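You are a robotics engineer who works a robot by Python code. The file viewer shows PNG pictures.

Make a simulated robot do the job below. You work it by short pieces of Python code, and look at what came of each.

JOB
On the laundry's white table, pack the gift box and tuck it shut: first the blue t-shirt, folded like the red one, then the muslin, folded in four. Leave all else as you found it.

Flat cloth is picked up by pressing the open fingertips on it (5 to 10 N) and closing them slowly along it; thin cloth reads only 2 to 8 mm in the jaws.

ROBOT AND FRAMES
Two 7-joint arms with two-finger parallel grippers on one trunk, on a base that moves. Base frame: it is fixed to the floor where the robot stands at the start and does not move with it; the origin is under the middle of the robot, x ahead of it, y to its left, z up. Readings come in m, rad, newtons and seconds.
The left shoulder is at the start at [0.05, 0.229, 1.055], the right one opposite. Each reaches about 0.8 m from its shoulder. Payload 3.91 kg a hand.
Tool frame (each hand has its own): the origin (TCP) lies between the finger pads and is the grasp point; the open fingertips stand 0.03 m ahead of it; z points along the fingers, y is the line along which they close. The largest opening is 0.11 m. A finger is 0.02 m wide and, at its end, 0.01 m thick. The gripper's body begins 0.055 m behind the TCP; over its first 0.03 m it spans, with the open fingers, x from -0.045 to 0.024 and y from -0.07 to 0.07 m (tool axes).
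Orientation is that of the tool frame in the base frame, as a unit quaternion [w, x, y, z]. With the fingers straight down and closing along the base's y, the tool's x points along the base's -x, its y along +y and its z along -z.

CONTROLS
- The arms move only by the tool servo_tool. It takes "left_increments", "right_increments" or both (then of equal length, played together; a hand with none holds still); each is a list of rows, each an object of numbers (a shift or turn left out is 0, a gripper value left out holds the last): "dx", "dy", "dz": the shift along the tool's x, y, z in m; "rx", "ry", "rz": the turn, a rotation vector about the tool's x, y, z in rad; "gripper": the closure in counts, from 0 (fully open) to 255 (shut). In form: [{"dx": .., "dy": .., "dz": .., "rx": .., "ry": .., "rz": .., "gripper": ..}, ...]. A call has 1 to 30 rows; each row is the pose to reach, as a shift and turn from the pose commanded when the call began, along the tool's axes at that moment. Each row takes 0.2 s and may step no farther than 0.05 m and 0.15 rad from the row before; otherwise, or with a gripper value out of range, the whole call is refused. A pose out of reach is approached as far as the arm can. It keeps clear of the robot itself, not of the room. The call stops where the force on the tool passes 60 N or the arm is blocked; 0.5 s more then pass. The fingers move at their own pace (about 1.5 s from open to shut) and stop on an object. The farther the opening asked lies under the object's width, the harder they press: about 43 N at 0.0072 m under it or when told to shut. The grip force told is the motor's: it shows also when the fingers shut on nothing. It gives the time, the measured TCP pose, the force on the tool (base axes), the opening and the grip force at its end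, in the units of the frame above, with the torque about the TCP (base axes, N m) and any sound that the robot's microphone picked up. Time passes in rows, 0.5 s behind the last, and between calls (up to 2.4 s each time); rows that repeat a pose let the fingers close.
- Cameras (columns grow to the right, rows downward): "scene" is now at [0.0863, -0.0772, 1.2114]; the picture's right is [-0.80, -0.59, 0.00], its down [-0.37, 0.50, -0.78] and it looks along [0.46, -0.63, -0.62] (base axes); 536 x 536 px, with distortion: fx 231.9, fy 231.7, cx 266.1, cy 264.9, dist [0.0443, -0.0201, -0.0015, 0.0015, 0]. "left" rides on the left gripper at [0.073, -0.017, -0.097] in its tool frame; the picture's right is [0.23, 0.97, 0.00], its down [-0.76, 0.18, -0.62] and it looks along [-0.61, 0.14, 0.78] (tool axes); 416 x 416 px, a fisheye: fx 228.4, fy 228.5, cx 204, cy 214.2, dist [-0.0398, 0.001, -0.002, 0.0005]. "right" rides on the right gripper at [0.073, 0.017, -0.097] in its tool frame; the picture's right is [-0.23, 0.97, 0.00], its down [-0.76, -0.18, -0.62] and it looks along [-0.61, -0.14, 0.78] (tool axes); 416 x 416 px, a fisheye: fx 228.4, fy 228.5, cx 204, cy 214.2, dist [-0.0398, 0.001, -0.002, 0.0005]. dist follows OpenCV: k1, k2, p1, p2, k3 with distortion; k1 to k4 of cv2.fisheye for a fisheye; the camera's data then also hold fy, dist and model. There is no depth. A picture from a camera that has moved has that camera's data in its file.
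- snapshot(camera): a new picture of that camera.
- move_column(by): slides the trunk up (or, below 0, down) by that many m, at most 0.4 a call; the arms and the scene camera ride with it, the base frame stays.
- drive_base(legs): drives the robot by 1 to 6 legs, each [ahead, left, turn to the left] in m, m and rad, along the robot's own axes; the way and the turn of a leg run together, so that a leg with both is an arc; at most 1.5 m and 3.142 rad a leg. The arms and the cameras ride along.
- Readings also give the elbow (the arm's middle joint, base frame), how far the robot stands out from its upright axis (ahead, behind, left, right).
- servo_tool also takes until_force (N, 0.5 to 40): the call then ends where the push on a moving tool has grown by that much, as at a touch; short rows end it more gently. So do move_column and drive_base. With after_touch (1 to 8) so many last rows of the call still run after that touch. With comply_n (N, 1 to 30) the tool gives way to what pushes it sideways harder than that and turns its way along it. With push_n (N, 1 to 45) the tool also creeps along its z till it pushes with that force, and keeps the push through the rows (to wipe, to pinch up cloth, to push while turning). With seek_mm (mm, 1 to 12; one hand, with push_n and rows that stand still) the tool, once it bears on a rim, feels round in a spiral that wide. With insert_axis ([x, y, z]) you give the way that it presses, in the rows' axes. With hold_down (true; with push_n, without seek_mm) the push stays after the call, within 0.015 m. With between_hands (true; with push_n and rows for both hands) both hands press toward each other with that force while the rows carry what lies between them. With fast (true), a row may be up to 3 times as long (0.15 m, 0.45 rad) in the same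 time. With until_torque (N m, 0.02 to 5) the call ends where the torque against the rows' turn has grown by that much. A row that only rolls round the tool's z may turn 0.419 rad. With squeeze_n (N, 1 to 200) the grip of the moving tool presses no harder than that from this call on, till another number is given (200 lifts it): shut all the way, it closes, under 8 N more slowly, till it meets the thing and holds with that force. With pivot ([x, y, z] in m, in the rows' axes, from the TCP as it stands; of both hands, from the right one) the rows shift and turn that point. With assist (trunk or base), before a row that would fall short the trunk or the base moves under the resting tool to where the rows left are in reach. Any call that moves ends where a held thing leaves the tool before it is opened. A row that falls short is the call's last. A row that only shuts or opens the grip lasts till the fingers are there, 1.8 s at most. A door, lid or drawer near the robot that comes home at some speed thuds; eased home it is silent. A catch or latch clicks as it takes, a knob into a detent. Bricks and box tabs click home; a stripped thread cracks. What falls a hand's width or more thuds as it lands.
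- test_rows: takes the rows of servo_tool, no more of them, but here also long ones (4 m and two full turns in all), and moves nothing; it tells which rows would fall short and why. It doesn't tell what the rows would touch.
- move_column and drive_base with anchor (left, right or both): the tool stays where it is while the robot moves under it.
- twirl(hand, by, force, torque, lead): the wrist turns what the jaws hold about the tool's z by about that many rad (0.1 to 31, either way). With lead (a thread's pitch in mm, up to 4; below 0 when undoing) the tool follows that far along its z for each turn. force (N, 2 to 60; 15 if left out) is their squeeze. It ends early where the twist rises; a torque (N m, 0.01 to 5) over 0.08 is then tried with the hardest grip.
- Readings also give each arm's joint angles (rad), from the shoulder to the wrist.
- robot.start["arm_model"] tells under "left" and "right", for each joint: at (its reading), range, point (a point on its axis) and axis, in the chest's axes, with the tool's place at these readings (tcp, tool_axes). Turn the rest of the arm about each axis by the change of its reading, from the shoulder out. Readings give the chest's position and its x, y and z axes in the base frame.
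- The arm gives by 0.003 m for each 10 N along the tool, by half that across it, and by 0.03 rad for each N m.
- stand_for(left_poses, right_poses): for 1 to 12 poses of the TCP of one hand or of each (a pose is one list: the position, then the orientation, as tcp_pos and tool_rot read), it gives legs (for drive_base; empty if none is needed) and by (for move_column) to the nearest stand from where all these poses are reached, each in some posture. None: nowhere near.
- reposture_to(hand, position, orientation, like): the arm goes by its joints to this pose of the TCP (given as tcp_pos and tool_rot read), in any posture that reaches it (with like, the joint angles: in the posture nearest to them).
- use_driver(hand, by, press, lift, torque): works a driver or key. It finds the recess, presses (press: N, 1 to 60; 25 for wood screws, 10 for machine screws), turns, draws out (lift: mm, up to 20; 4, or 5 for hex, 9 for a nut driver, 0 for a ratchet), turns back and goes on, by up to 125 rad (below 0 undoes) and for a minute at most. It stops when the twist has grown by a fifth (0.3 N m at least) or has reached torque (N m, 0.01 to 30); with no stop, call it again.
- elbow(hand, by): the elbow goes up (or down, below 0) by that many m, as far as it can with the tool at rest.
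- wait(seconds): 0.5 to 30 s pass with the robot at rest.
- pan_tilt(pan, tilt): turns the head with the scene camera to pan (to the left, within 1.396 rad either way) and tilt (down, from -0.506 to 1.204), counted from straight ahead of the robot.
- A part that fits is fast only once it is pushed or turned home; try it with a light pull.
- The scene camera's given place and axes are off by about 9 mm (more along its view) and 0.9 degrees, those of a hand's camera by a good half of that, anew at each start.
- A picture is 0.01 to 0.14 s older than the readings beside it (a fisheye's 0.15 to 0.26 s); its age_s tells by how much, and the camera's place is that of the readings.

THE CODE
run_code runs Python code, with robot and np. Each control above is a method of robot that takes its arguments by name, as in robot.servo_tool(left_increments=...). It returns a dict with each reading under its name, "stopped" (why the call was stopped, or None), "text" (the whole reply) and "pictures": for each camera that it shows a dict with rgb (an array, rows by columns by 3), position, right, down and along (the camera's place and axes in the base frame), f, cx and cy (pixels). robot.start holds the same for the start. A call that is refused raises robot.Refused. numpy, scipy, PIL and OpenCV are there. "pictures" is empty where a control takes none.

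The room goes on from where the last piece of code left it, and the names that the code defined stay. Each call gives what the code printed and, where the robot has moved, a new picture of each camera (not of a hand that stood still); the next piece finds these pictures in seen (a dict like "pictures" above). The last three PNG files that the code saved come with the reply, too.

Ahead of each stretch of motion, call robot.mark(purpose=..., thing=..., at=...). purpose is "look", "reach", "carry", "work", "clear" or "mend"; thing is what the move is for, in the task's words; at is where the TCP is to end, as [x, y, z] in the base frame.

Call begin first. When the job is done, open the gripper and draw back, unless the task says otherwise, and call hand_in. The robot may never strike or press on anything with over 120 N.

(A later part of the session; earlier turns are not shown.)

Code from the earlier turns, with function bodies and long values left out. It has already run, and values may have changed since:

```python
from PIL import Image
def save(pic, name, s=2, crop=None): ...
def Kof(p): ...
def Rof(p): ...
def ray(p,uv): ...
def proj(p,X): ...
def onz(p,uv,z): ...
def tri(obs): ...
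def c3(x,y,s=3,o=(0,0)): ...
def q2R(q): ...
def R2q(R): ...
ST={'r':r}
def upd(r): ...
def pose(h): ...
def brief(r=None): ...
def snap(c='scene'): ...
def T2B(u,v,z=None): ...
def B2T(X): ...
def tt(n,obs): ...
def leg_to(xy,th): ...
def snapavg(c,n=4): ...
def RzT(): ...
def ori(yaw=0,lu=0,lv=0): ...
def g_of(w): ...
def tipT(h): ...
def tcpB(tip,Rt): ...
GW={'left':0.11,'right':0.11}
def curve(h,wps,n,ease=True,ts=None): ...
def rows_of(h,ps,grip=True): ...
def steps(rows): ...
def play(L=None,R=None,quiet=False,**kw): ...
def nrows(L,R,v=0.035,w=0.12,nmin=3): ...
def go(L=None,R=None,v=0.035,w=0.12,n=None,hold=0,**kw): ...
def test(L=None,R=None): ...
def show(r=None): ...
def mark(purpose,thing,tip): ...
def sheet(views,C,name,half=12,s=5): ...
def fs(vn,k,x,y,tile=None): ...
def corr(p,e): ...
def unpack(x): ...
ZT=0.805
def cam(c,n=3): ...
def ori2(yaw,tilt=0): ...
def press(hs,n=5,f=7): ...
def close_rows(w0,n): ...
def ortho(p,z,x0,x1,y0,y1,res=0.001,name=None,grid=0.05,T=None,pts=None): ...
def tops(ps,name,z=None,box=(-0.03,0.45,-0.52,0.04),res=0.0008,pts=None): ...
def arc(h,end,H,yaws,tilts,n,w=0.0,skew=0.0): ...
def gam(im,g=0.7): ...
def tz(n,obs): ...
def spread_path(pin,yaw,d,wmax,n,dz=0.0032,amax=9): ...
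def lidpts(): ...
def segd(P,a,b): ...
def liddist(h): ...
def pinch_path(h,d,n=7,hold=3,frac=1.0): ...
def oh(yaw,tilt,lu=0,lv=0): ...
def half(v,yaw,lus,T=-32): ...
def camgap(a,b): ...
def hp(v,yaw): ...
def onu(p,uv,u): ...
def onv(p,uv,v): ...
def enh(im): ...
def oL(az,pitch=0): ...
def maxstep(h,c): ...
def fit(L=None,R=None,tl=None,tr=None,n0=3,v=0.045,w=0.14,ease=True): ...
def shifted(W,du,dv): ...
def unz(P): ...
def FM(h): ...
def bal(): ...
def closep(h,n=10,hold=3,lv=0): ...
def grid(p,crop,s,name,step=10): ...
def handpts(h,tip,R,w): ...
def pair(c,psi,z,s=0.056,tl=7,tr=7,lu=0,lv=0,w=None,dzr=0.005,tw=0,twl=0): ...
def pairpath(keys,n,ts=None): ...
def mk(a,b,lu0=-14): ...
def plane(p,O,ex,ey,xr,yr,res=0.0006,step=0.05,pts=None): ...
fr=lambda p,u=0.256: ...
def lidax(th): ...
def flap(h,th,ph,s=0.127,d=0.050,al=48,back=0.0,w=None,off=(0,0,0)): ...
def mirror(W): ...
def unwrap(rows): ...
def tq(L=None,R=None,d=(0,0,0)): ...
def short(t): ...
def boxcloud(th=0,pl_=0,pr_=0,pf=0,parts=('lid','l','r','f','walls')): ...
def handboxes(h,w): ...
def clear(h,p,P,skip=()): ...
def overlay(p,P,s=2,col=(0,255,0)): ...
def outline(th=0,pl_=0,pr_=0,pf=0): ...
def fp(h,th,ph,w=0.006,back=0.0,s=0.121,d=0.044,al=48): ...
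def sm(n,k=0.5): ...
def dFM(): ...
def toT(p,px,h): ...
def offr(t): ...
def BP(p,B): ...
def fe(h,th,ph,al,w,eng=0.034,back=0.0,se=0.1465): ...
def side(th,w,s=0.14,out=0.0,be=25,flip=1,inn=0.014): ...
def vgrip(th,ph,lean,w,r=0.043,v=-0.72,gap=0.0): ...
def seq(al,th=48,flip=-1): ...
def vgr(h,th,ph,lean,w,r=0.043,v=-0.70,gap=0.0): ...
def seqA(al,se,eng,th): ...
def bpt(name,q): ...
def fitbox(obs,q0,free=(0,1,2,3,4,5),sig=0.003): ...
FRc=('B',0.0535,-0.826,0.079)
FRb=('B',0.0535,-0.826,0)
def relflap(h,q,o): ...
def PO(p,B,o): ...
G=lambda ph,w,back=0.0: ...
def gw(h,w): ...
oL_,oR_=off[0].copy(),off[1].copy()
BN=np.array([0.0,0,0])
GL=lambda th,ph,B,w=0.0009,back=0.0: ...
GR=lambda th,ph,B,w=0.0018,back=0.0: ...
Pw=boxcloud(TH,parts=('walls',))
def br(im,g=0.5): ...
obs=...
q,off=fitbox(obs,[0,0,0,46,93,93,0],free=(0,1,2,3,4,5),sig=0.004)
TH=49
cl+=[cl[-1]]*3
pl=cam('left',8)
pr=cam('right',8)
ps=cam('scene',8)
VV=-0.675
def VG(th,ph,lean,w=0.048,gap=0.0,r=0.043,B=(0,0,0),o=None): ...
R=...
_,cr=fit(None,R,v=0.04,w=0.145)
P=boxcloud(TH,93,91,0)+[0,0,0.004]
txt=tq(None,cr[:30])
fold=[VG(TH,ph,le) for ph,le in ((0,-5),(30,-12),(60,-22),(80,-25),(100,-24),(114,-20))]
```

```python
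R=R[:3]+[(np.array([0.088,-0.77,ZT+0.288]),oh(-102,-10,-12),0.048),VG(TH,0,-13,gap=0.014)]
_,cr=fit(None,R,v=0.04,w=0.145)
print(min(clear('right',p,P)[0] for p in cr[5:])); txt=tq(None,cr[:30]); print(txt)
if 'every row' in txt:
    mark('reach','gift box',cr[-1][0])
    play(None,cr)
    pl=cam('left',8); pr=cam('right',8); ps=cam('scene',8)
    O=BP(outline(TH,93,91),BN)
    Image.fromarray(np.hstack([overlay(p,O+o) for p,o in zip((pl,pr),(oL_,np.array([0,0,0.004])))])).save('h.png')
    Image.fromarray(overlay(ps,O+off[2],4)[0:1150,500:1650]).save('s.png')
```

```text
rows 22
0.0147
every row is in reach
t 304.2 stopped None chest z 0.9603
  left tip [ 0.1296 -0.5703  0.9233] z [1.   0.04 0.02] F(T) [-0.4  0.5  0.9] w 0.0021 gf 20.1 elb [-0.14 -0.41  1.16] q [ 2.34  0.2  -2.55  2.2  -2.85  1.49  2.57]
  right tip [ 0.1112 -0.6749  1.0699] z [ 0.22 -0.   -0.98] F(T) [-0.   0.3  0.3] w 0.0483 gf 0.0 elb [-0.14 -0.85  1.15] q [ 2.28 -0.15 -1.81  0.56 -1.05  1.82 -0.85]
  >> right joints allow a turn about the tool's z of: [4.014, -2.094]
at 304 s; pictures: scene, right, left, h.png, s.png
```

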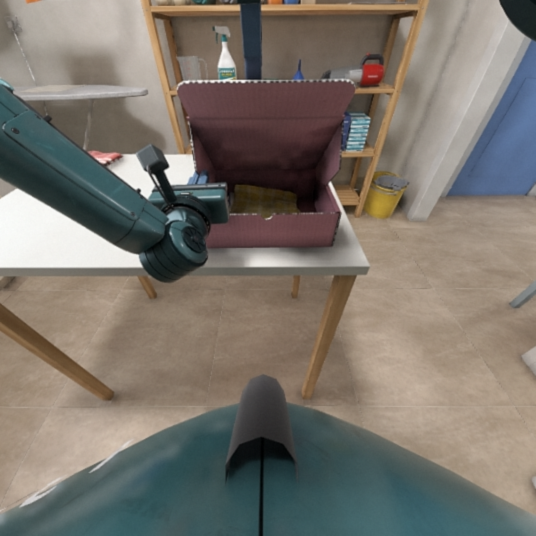

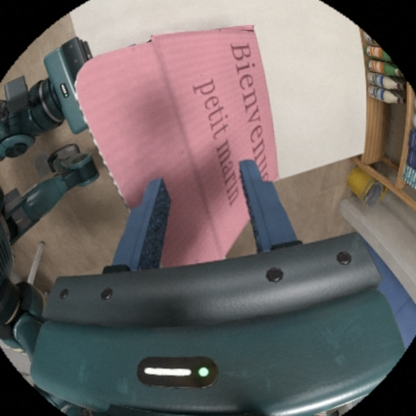

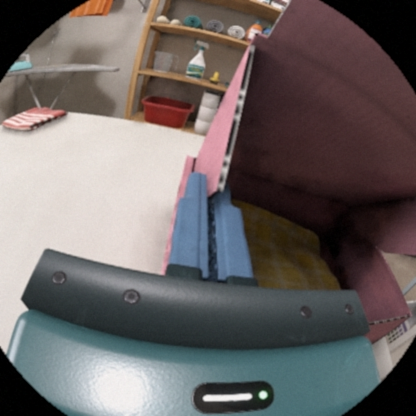

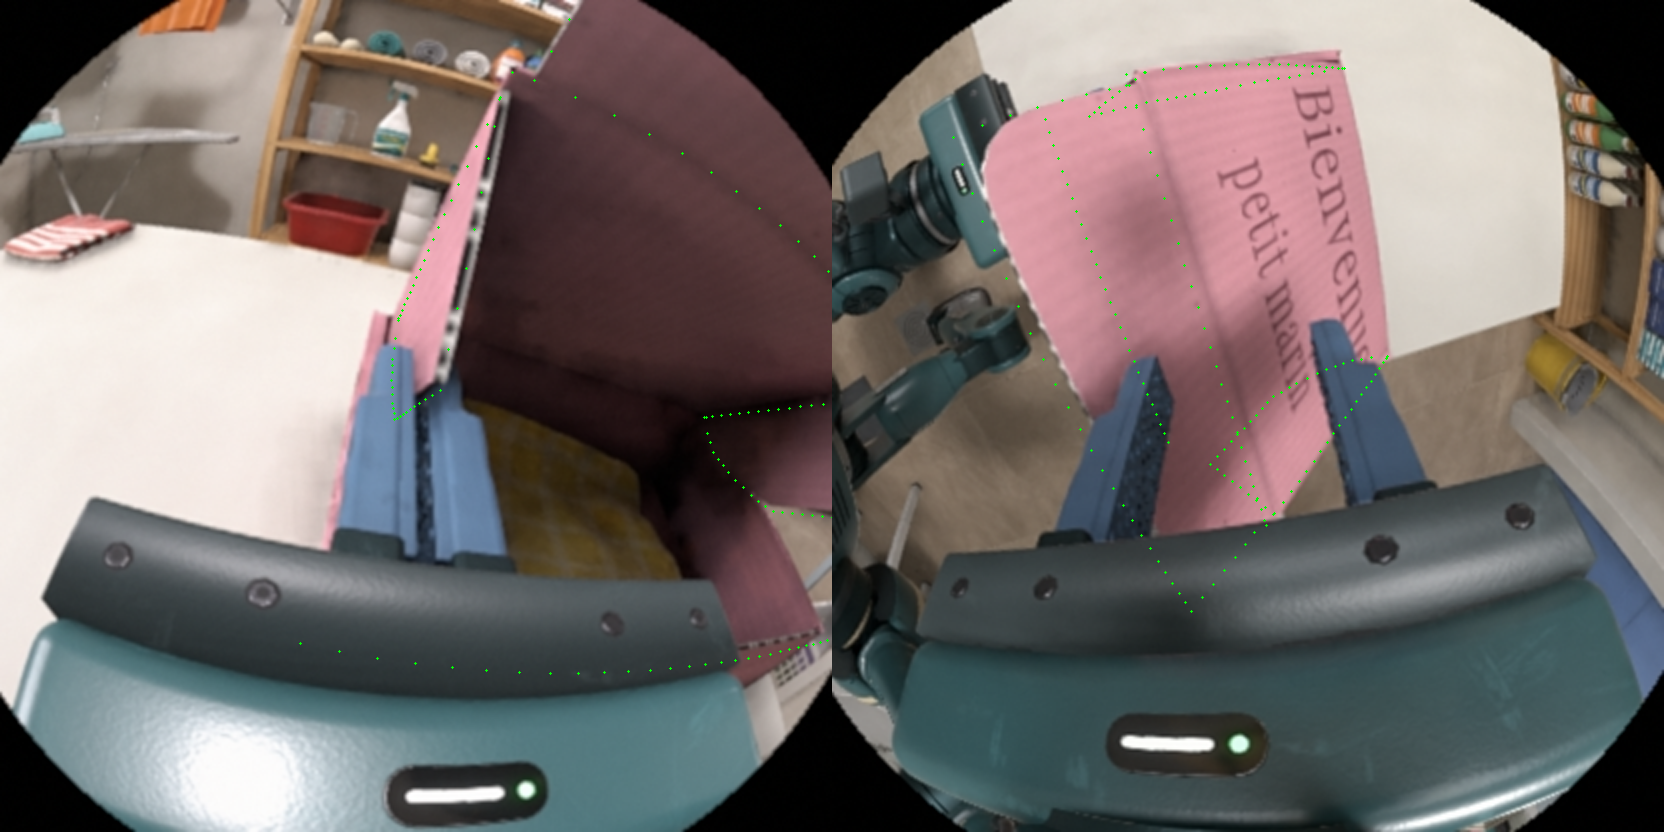

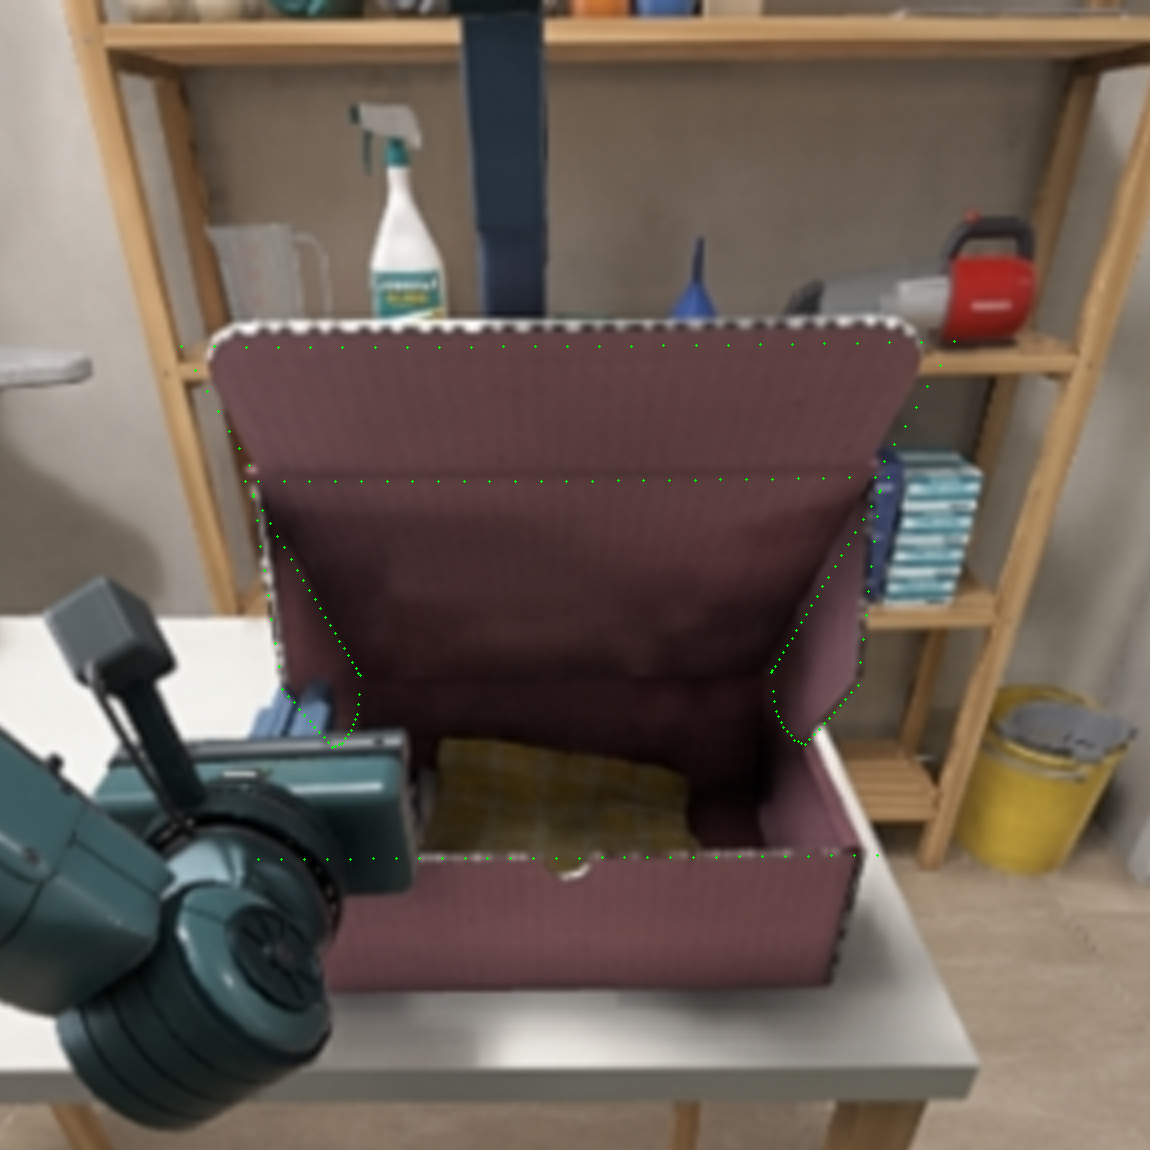

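```python
obs=[(pl,('L',0.199,0),(254.5,33.5)),(pl,('L',0.17,0.067),(219.7,191)),
     (pr,('L',0.199,0),(152.2,35.5)),(pr,('L',0.001,0),(253.7,32.2)),(pr,('R',0.001,0),(277.7,179.7)),(pr,('R',0.199,0),(225.2,255.7)),
     (ps,('L',0.199,0),(187.4,116.4)),(ps,('R',0.199,0),(342.9,116.4)),(ps,FRc,(339.6,212.1)),(ps,FRb,(332.6,245.9)),(ps,('B',0.0535,-0.691,0.079),(267.1,213.6)),(ps,('F',-0.691,0.071),(265.9,80.4))]
q,off=fitbox(obs,[0,0,0,48,93,91,0],free=(0,1,2,3,4),sig=0.004)
O=BP(outline(*q[3:]),q[:3])
Image.fromarray(overlay(pr,O+off[1],3)[0:850,150:1000]).save('h.png')
Pf=np.vstack([BP(boxcloud(q[3],92,92,pf,parts=('f',)),q[:3]) for pf in range(0,121,8)])+off[0]
t,Rl=tipT('left'); print(clear('left',(t,Rl,0.002),Pf), clear('left',(t,Rl,0.002),Pf,skip=('f',)))
```

```text
q [ 0.0033  0.0033  1.0561 47.0905 92.6452 91.      0.    ] 
off [[-0.0049  0.0006 -0.0013]
 [-0.0005 -0.0009 -0.0023]
 [ 0.0054  0.0003  0.0003]] 
res [-0.   0.2  0.  -0.2  1.2  0.2 -0.3  0.7  0.2 -5.1 -1.5  3.2 -1.3  0.9
  1.1 -0.9  1.2 -0.3 -0.5 -0.1 -0.8 -0.4  0.2  0.8]
(0.0125, 'cam') (0.0125, 'cam')
at 304 s; pictures: h.png
```

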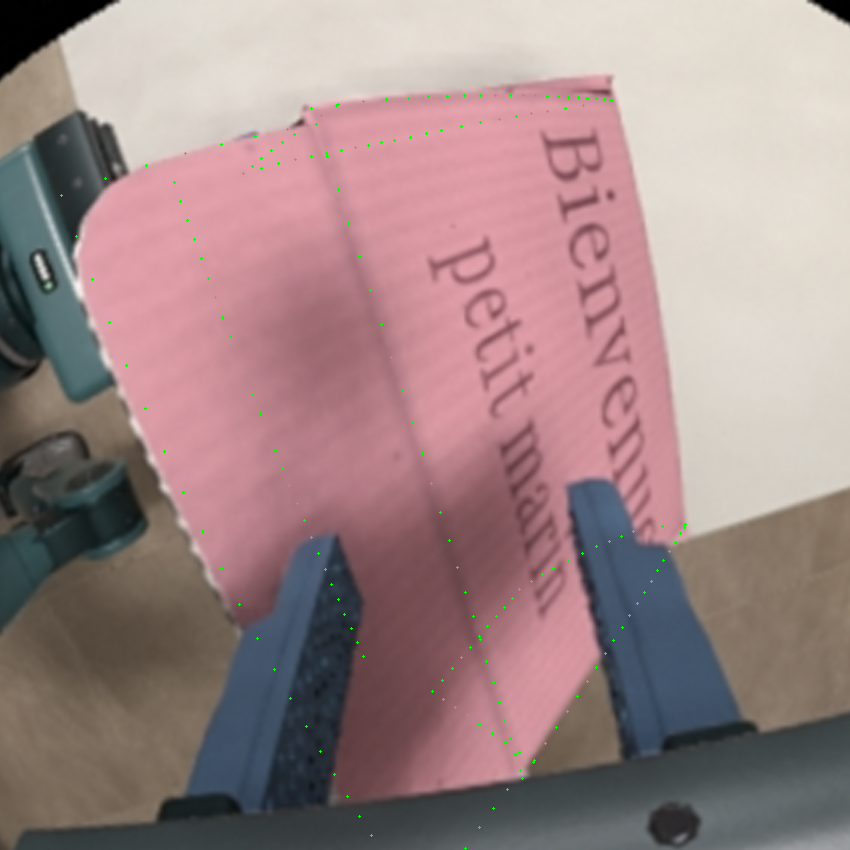

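```python
TH=q[3]; BQ=np.array(q[:3]); oR_=np.array([-0.0005,-0.0009,0.0005])
def lean_of(ph): return np.interp(ph,[0,30,60,80,100,114],[-13,-16,-23,-26,-25,-21])
cr=[VG(TH,0,-13,gap=0.006,B=BQ,o=oR_)]+[VG(TH,ph,lean_of(ph),B=BQ,o=oR_) for ph in (2,13,26,39,52,64,75,82,85)]
txt=tq(None,cr); print(txt,maxstep('right',cr))
if 'every row' in txt:
    Z={h:FM(h) for h in ('left','right')}
    mark('work','gift box',cr[-1][0])
    play(None,cr); dFM()
    pl=cam('left',8); pr=cam('right',8); ps=cam('scene',8)
    O=BP(outline(TH,93,91,85),BQ)
    Image.fromarray(np.hstack([overlay(p,O+o) for p,o in zip((pl,pr),(off[0],oR_))])).save('h.png')
    Image.fromarray(overlay(ps,O+off[2],4)[0:1150,500:1650]).save('s.png')
```

```text
every row is in reach (np.float64(0.011590971486791462), 0.05294165397716123)
t 306.4 stopped None chest z 0.961
  left tip [ 0.13   -0.5703  0.9228] z [1.   0.04 0.03] F(T) [ 0.9 -1.4  0.8] w 0.0021 gf 20.2 elb [-0.14 -0.41  1.16] q [ 2.33  0.2  -2.56  2.2  -2.86  1.5   2.58]
  right tip [ 0.1004 -0.6741  1.0079] z [ 0.44  0.01 -0.9 ] F(T) [-1.6  1.3  7.3] w 0.0481 gf 0.0 elb [-0.15 -0.93  1.17] q [ 2.35  0.11 -1.87  1.29 -1.18  1.41 -0.49]
  >> right joints allow a turn about the tool's z of: [3.84, -2.443]
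left dF [ 1.3 -1.9 -0.1] dM [ 0.161 -0.195  0.04 ] w 0.0021
right dF [-1.6  1.   7. ] dM [ 0.124  0.123 -0.01 ] w 0.0481
at 306 s; pictures: scene, right, left, h.png, s.png
```

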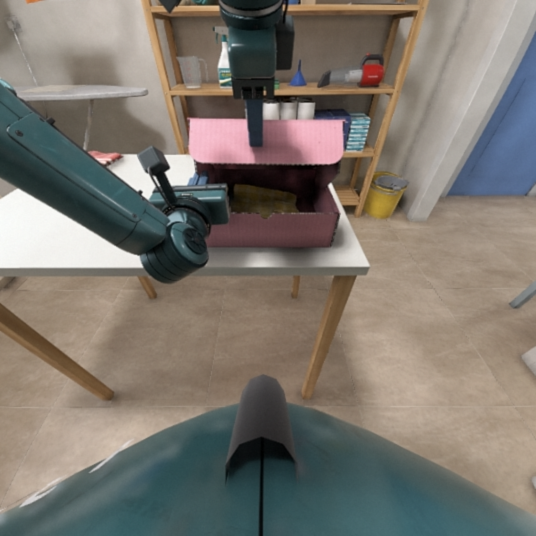

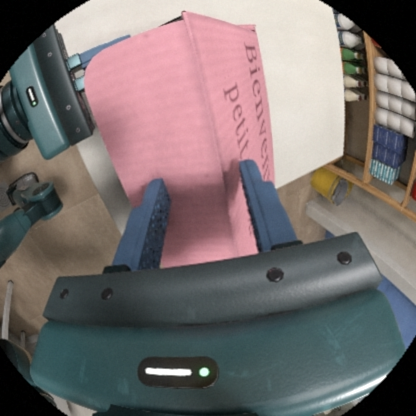

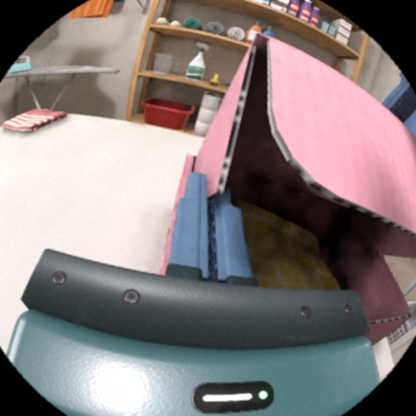

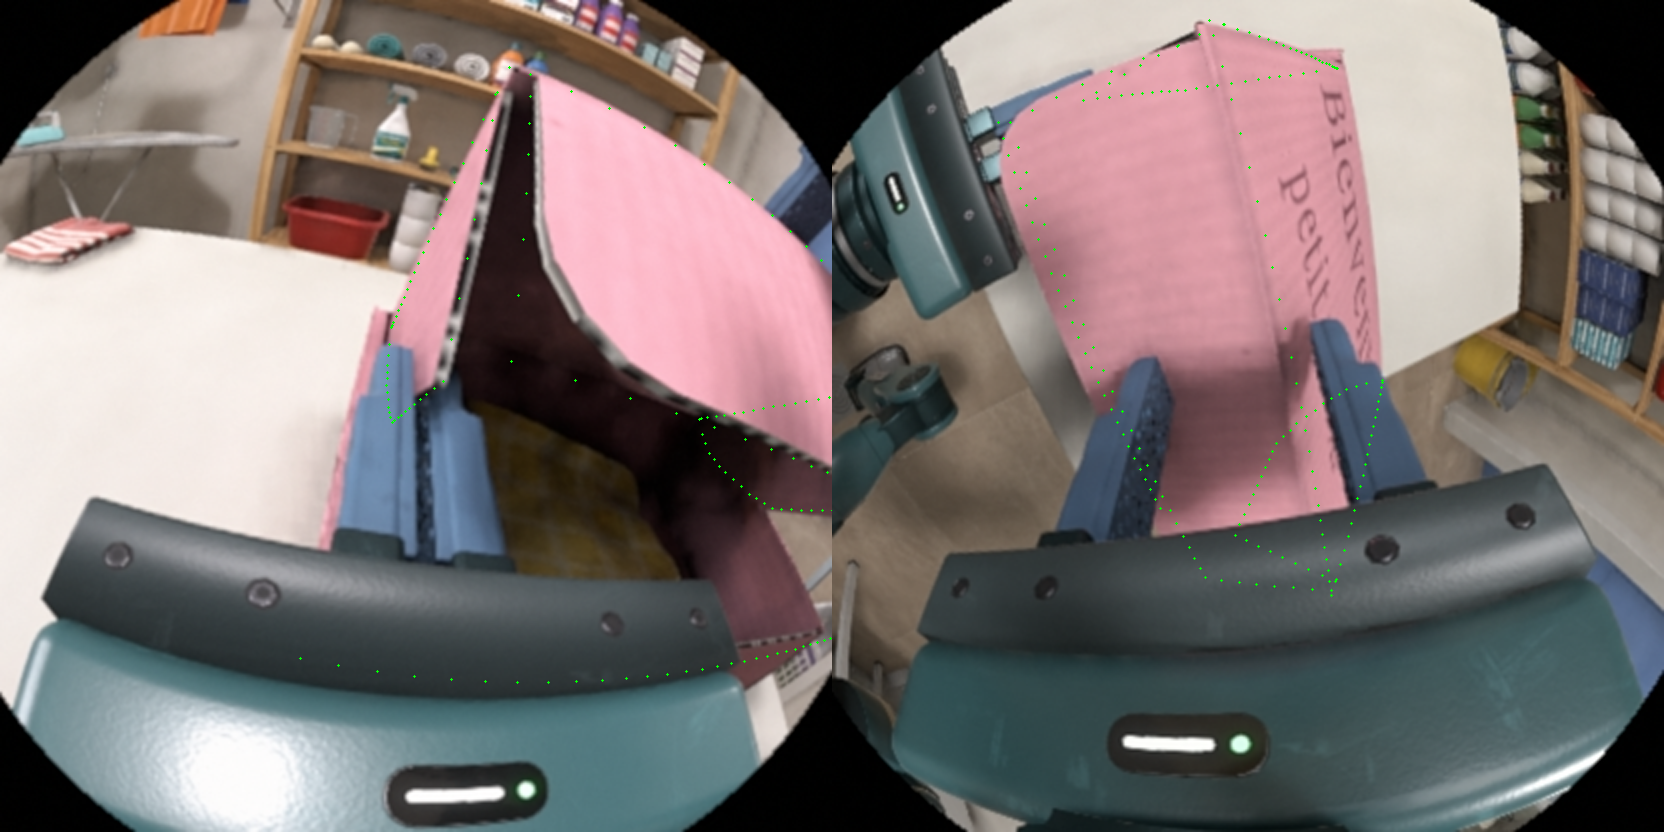

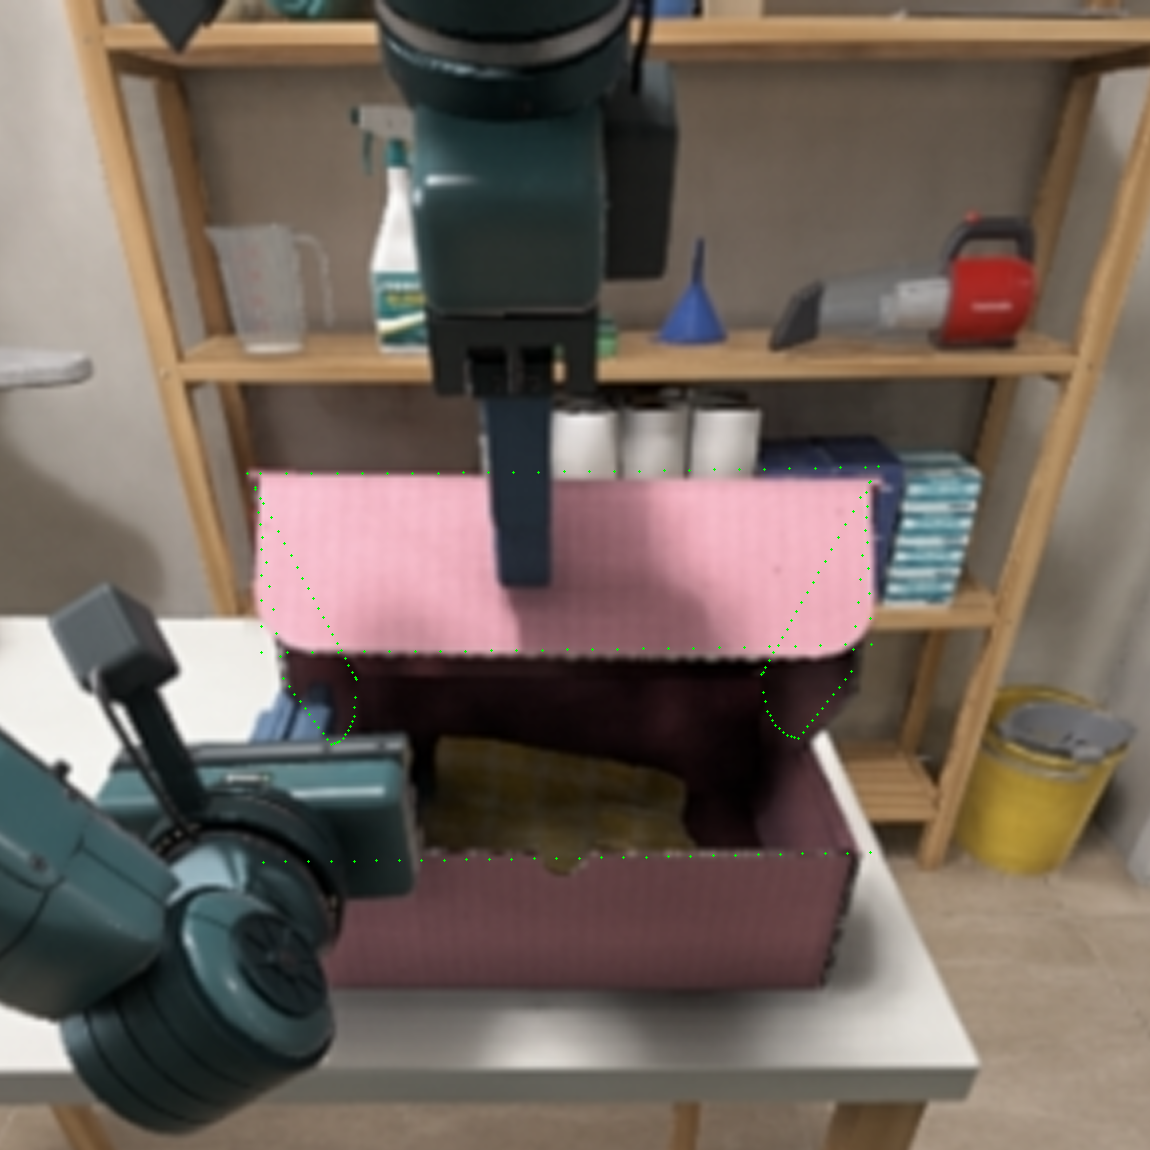

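```python
BQ2=BQ+[-0.0005,0,0]
cr=[VG(TH+0.7*k/5,ph,lean_of(min(ph,114)),B=BQ2,o=oR_) for k,ph in enumerate((92,100,108,114,117),1)]
txt=tq(None,cr); print(txt,maxstep('right',cr))
if 'every row' in txt:
    play(None,cr); dFM()
    pl=cam('left',8); pr=cam('right',8); ps=cam('scene',8)
    O=BP(outline(TH+0.7,93,91,114),BQ2)
    Image.fromarray(np.hstack([overlay(p,O+o) for p,o in zip((pl,pr),(off[0],oR_))])).save('h.png')
    Image.fromarray(overlay(ps,O+off[2],4)[0:1150,500:1650]).save('s.png')
```

```text
every row is in reach (np.float64(0.00978789618396235), 0.03989324004558458)
t 308.1 stopped None chest z 0.961
  left tip [ 0.1303 -0.5695  0.9223] z [1.   0.05 0.02] F(T) [1.5 0.4 0.8] w 0.0023 gf 20.6 elb [-0.14 -0.41  1.16] q [ 2.34  0.2  -2.55  2.2  -2.84  1.49  2.57]
  right tip [ 0.1207 -0.6758  0.9865] z [ 0.36  0.01 -0.93] F(T) [-2.6  0.6  7.7] w 0.0481 gf 2.7 elb [-0.13 -0.92  1.15] q [ 2.26  0.07 -1.88  1.15 -1.16  1.45 -0.58]
  >> right joints allow a turn about the tool's z of: [3.84, -2.443]
left dF [ 1.9 -0.1 -0.1] dM [0.168 0.065 0.23 ] w 0.0023
right dF [-2.6  0.3  7.4] dM [ 0.135 -0.044 -0.02 ] w 0.0481
at 308 s; pictures: scene, right, left, h.png, s.png
```

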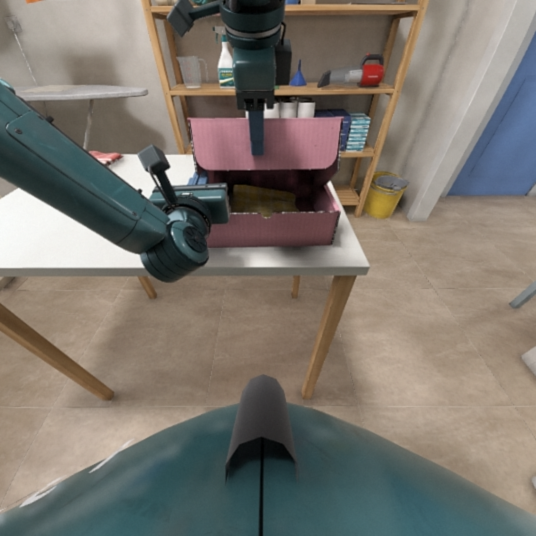

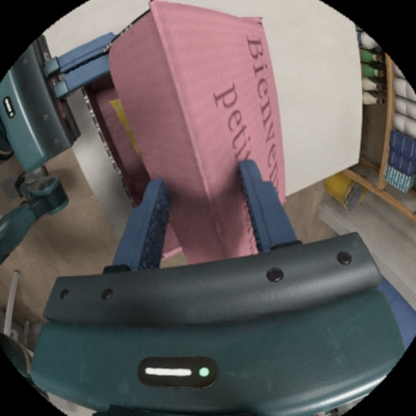

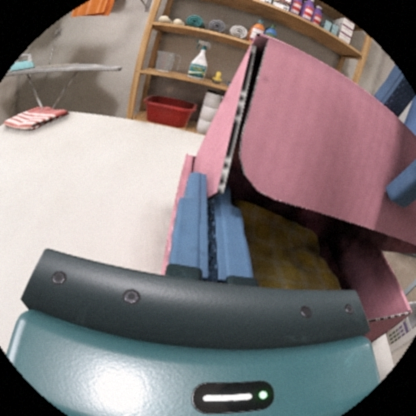

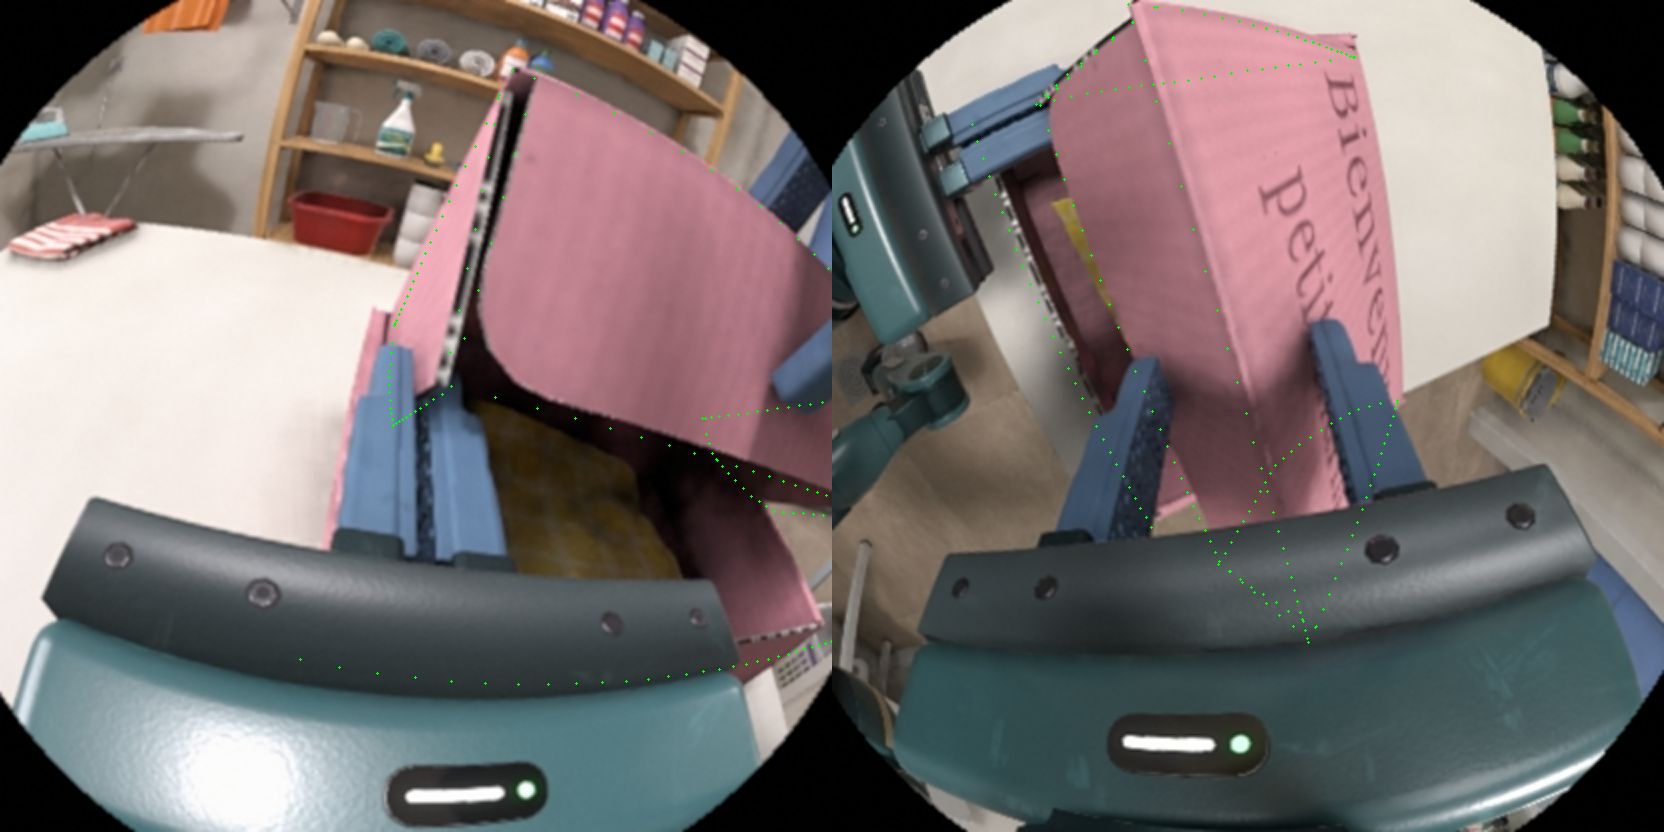

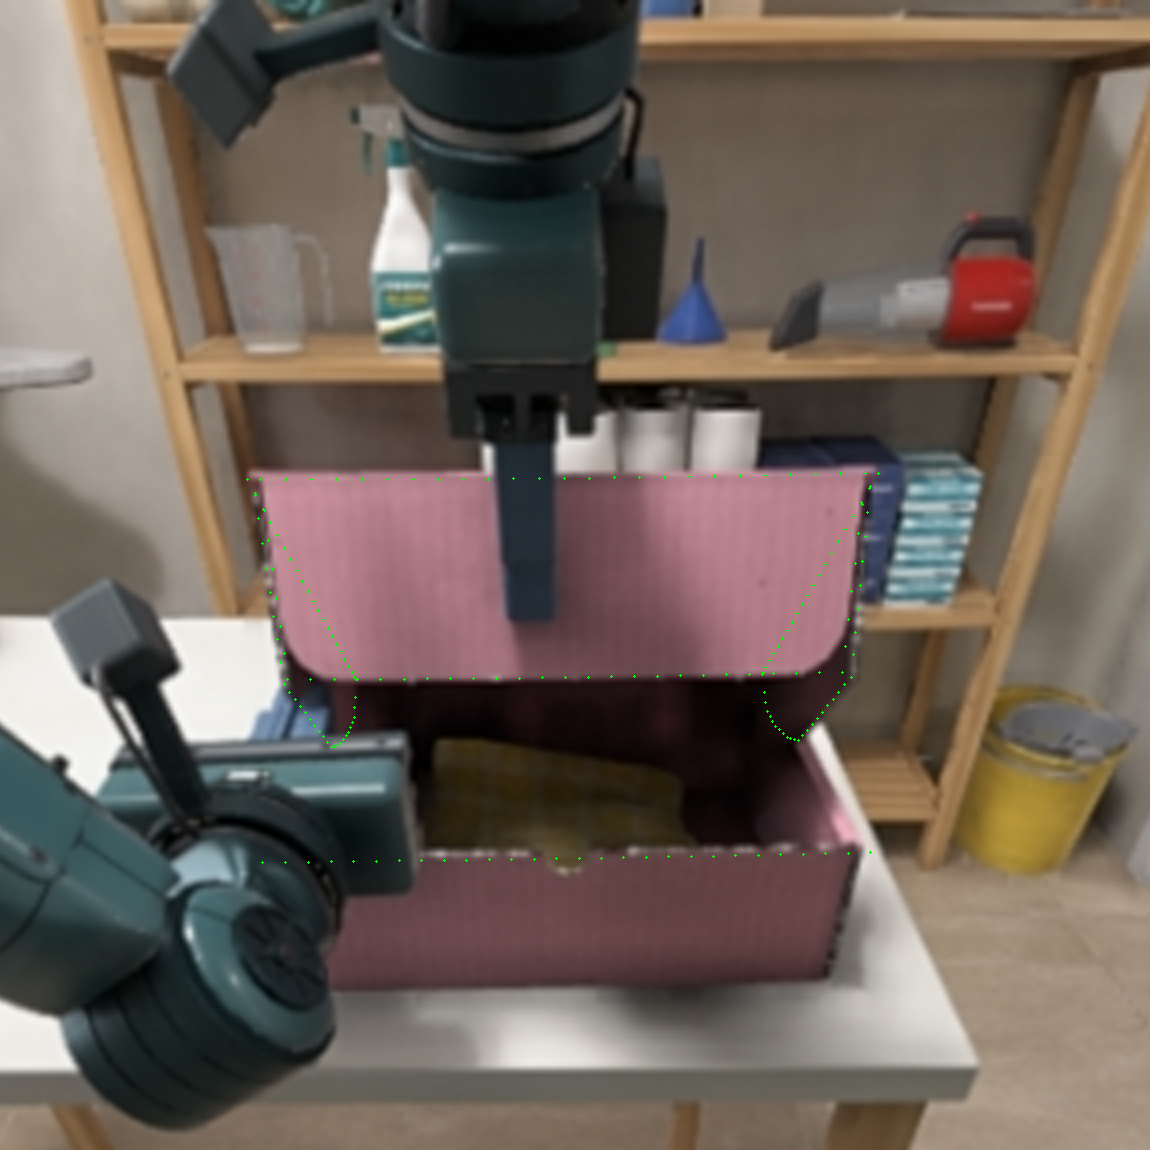

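```python
ps=cam('scene',30); pl=cam('left',24)
def st(im,lo,hi,g=0.8): return (255*np.clip((im.astype(float)-lo)/(hi-lo),0,1)**g).astype(np.uint8)
a=st(grid(ps,(300,155,350,225),14,None),5,130); b=st(grid(pl,(320,210,416,330),8,None),5,150)
Image.fromarray(np.hstack([a[:960],b])).save('h.png')
print(ST['r']['right_mean force'] if 'right_mean force' in ST['r'] else '', ST['r']['text'][:400])
```

```text
t: 308.1
left_tcp_pos: [0.4962, -0.3998, 0.9218]
left_tool_rot: [0.123, 0.694, -0.103, 0.702]
left_force: [1.5, -0.2, 0.8]
left_moment: [0.29, 0.28, 0.21]
left_width: 0.0023
left_gripper_force: 20.6
left_joint angles: [2.335, 0.201, -2.552, 2.197, -2.841, 1.494, 2.569]
left_elbow: [0.328, -0.161, 1.1609]
right_tcp_pos: [0.4673, -0.5012, 1.0145]
right_tool_rot: [0.151, 0.805, 0.565, 0.105]
right_fo
at 308 s; pictures: h.png
```

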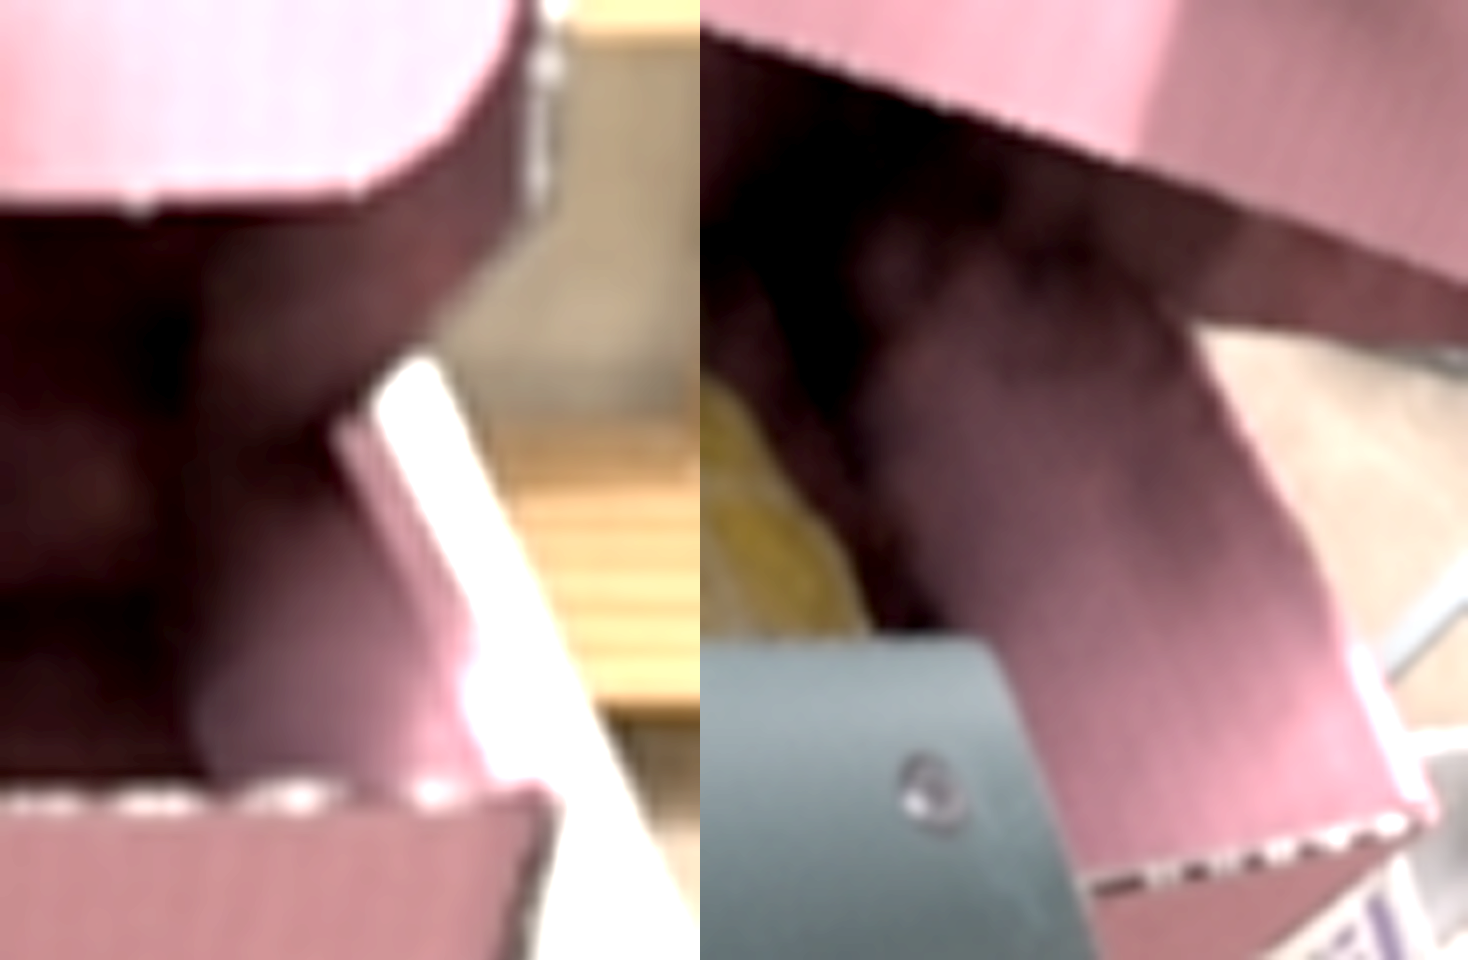

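```python
tl,Rl=tipT('left'); tr,Rr=tipT('right')
L=[(tl+[-0.038,-0.001,0.004],oh(183,-86),0.014),(np.array([0.07,-0.52,ZT+0.145]),oh(176,-72),0.014),(np.array([0.075,-0.47,ZT+0.18]),oh(165,-55),0.014)]
cl,_=fit(L,None,v=0.025,w=0.12)
P=BP(boxcloud(TH+0.7,93,91,116),BQ2)+off[0]
print([clear('left',(p[0],p[1],0.014),P)[0] for p in cl])
cl=[(tl,Rl,GW['left'])]*2+[(tl,Rl,0.014)]*2+[(p[0],p[1],0.014) for p in cl]
txt=tq(cl); print(txt)
```

```text
rows 11
[0.0066, 0.0069, 0.0044, 0.0045, 0.0225, 0.0387, 0.0523, 0.0626, 0.0717, 0.0789, 0.0831]
every row is in reach
at 308 s; pictures: scene
```

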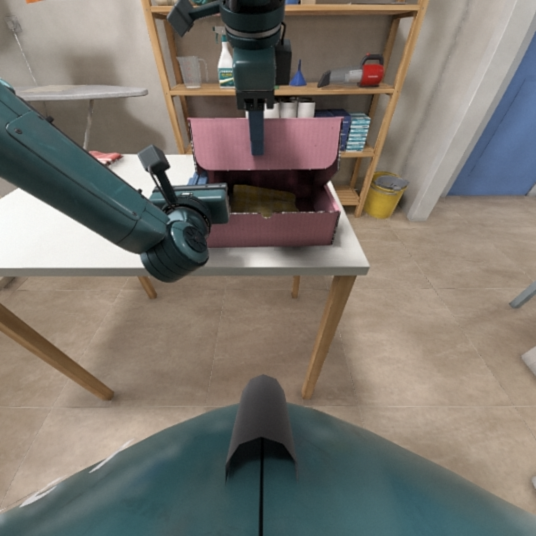

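```python
L=[(tl+[-0.028,-0.001,0.002],oh(183,-88),0.014),(tl+[-0.047,0.002,0.005],oh(183,-85),0.014),(np.array([0.068,-0.52,ZT+0.147]),oh(176,-72),0.014),(np.array([0.075,-0.47,ZT+0.18]),oh(165,-55),0.014)]
cl,_=fit(L,None,v=0.025,w=0.12)
print([clear('left',(p[0],p[1],0.014),P)[0] for p in cl])
cl=[(tl,Rl,GW['left'])]*2+[(tl,Rl,0.014)]*2+[(p[0],p[1],0.014) for p in cl]
cr=[(tr,Rr,0.0445)]*len(cl)
txt=tq(cl); print(txt)
if 'every row' in txt:
    mark('clear','gift box',cl[-1][0])
    rows={'left_increments':rows_of('left',cl),'right_increments':[{'gripper':gw('right',0.0445)}]+[{}]*(len(cl)-1)}
    upd(robot.servo_tool(**rows)); GW['left']=0.014; show(); dFM()
    pl=cam('left',8); pr=cam('right',8); ps=cam('scene',8)
    O=BP(outline(TH+0.7,91,91,116),BQ2)
    Image.fromarray(np.hstack([overlay(p,O+o) for p,o in zip((pl,pr),(off[0],oR_))])).save('h.png')
    Image.fromarray(overlay(ps,O+off[2],4)[0:1150,500:1650]).save('s.png')
```

```text
rows 11
[0.0063, 0.0068, 0.0066, 0.0081, 0.0229, 0.0388, 0.0525, 0.063, 0.0721, 0.0791, 0.0831]
every row is in reach
t 311.9 stopped None chest z 0.9603
  left tip [ 0.0748 -0.4701  0.9854] z [ 0.8  -0.23 -0.56] F(T) [-0.2  0.2  0. ] w 0.0143 gf 0.0 elb [-0.29 -0.19  1.08] q [ 2.61  1.12 -2.2   2.19 -1.76  0.9   0.91]
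  right tip [ 0.1217 -0.6759  0.9838] z [ 0.36  0.01 -0.93] F(T) [-1.6  0.7  3.1] w 0.0441 gf 4.1 elb [-0.13 -0.92  1.15] q [ 2.26  0.07 -1.88  1.15 -1.16  1.44 -0.58]
  >> left joints allow a turn about the tool's z of: [3.84, -2.094]
  >> right joints allow a turn about the tool's z of: [3.84, -2.443]
left dF [ 0.2 -0.3 -0.9] dM [-0.008 -0.314  0.   ] w 0.0143
right dF [-1.5  0.4  2.8] dM [-0.016 -0.124 -0.02 ] w 0.0441
at 312 s; pictures: scene, right, left, h.png, s.png
```

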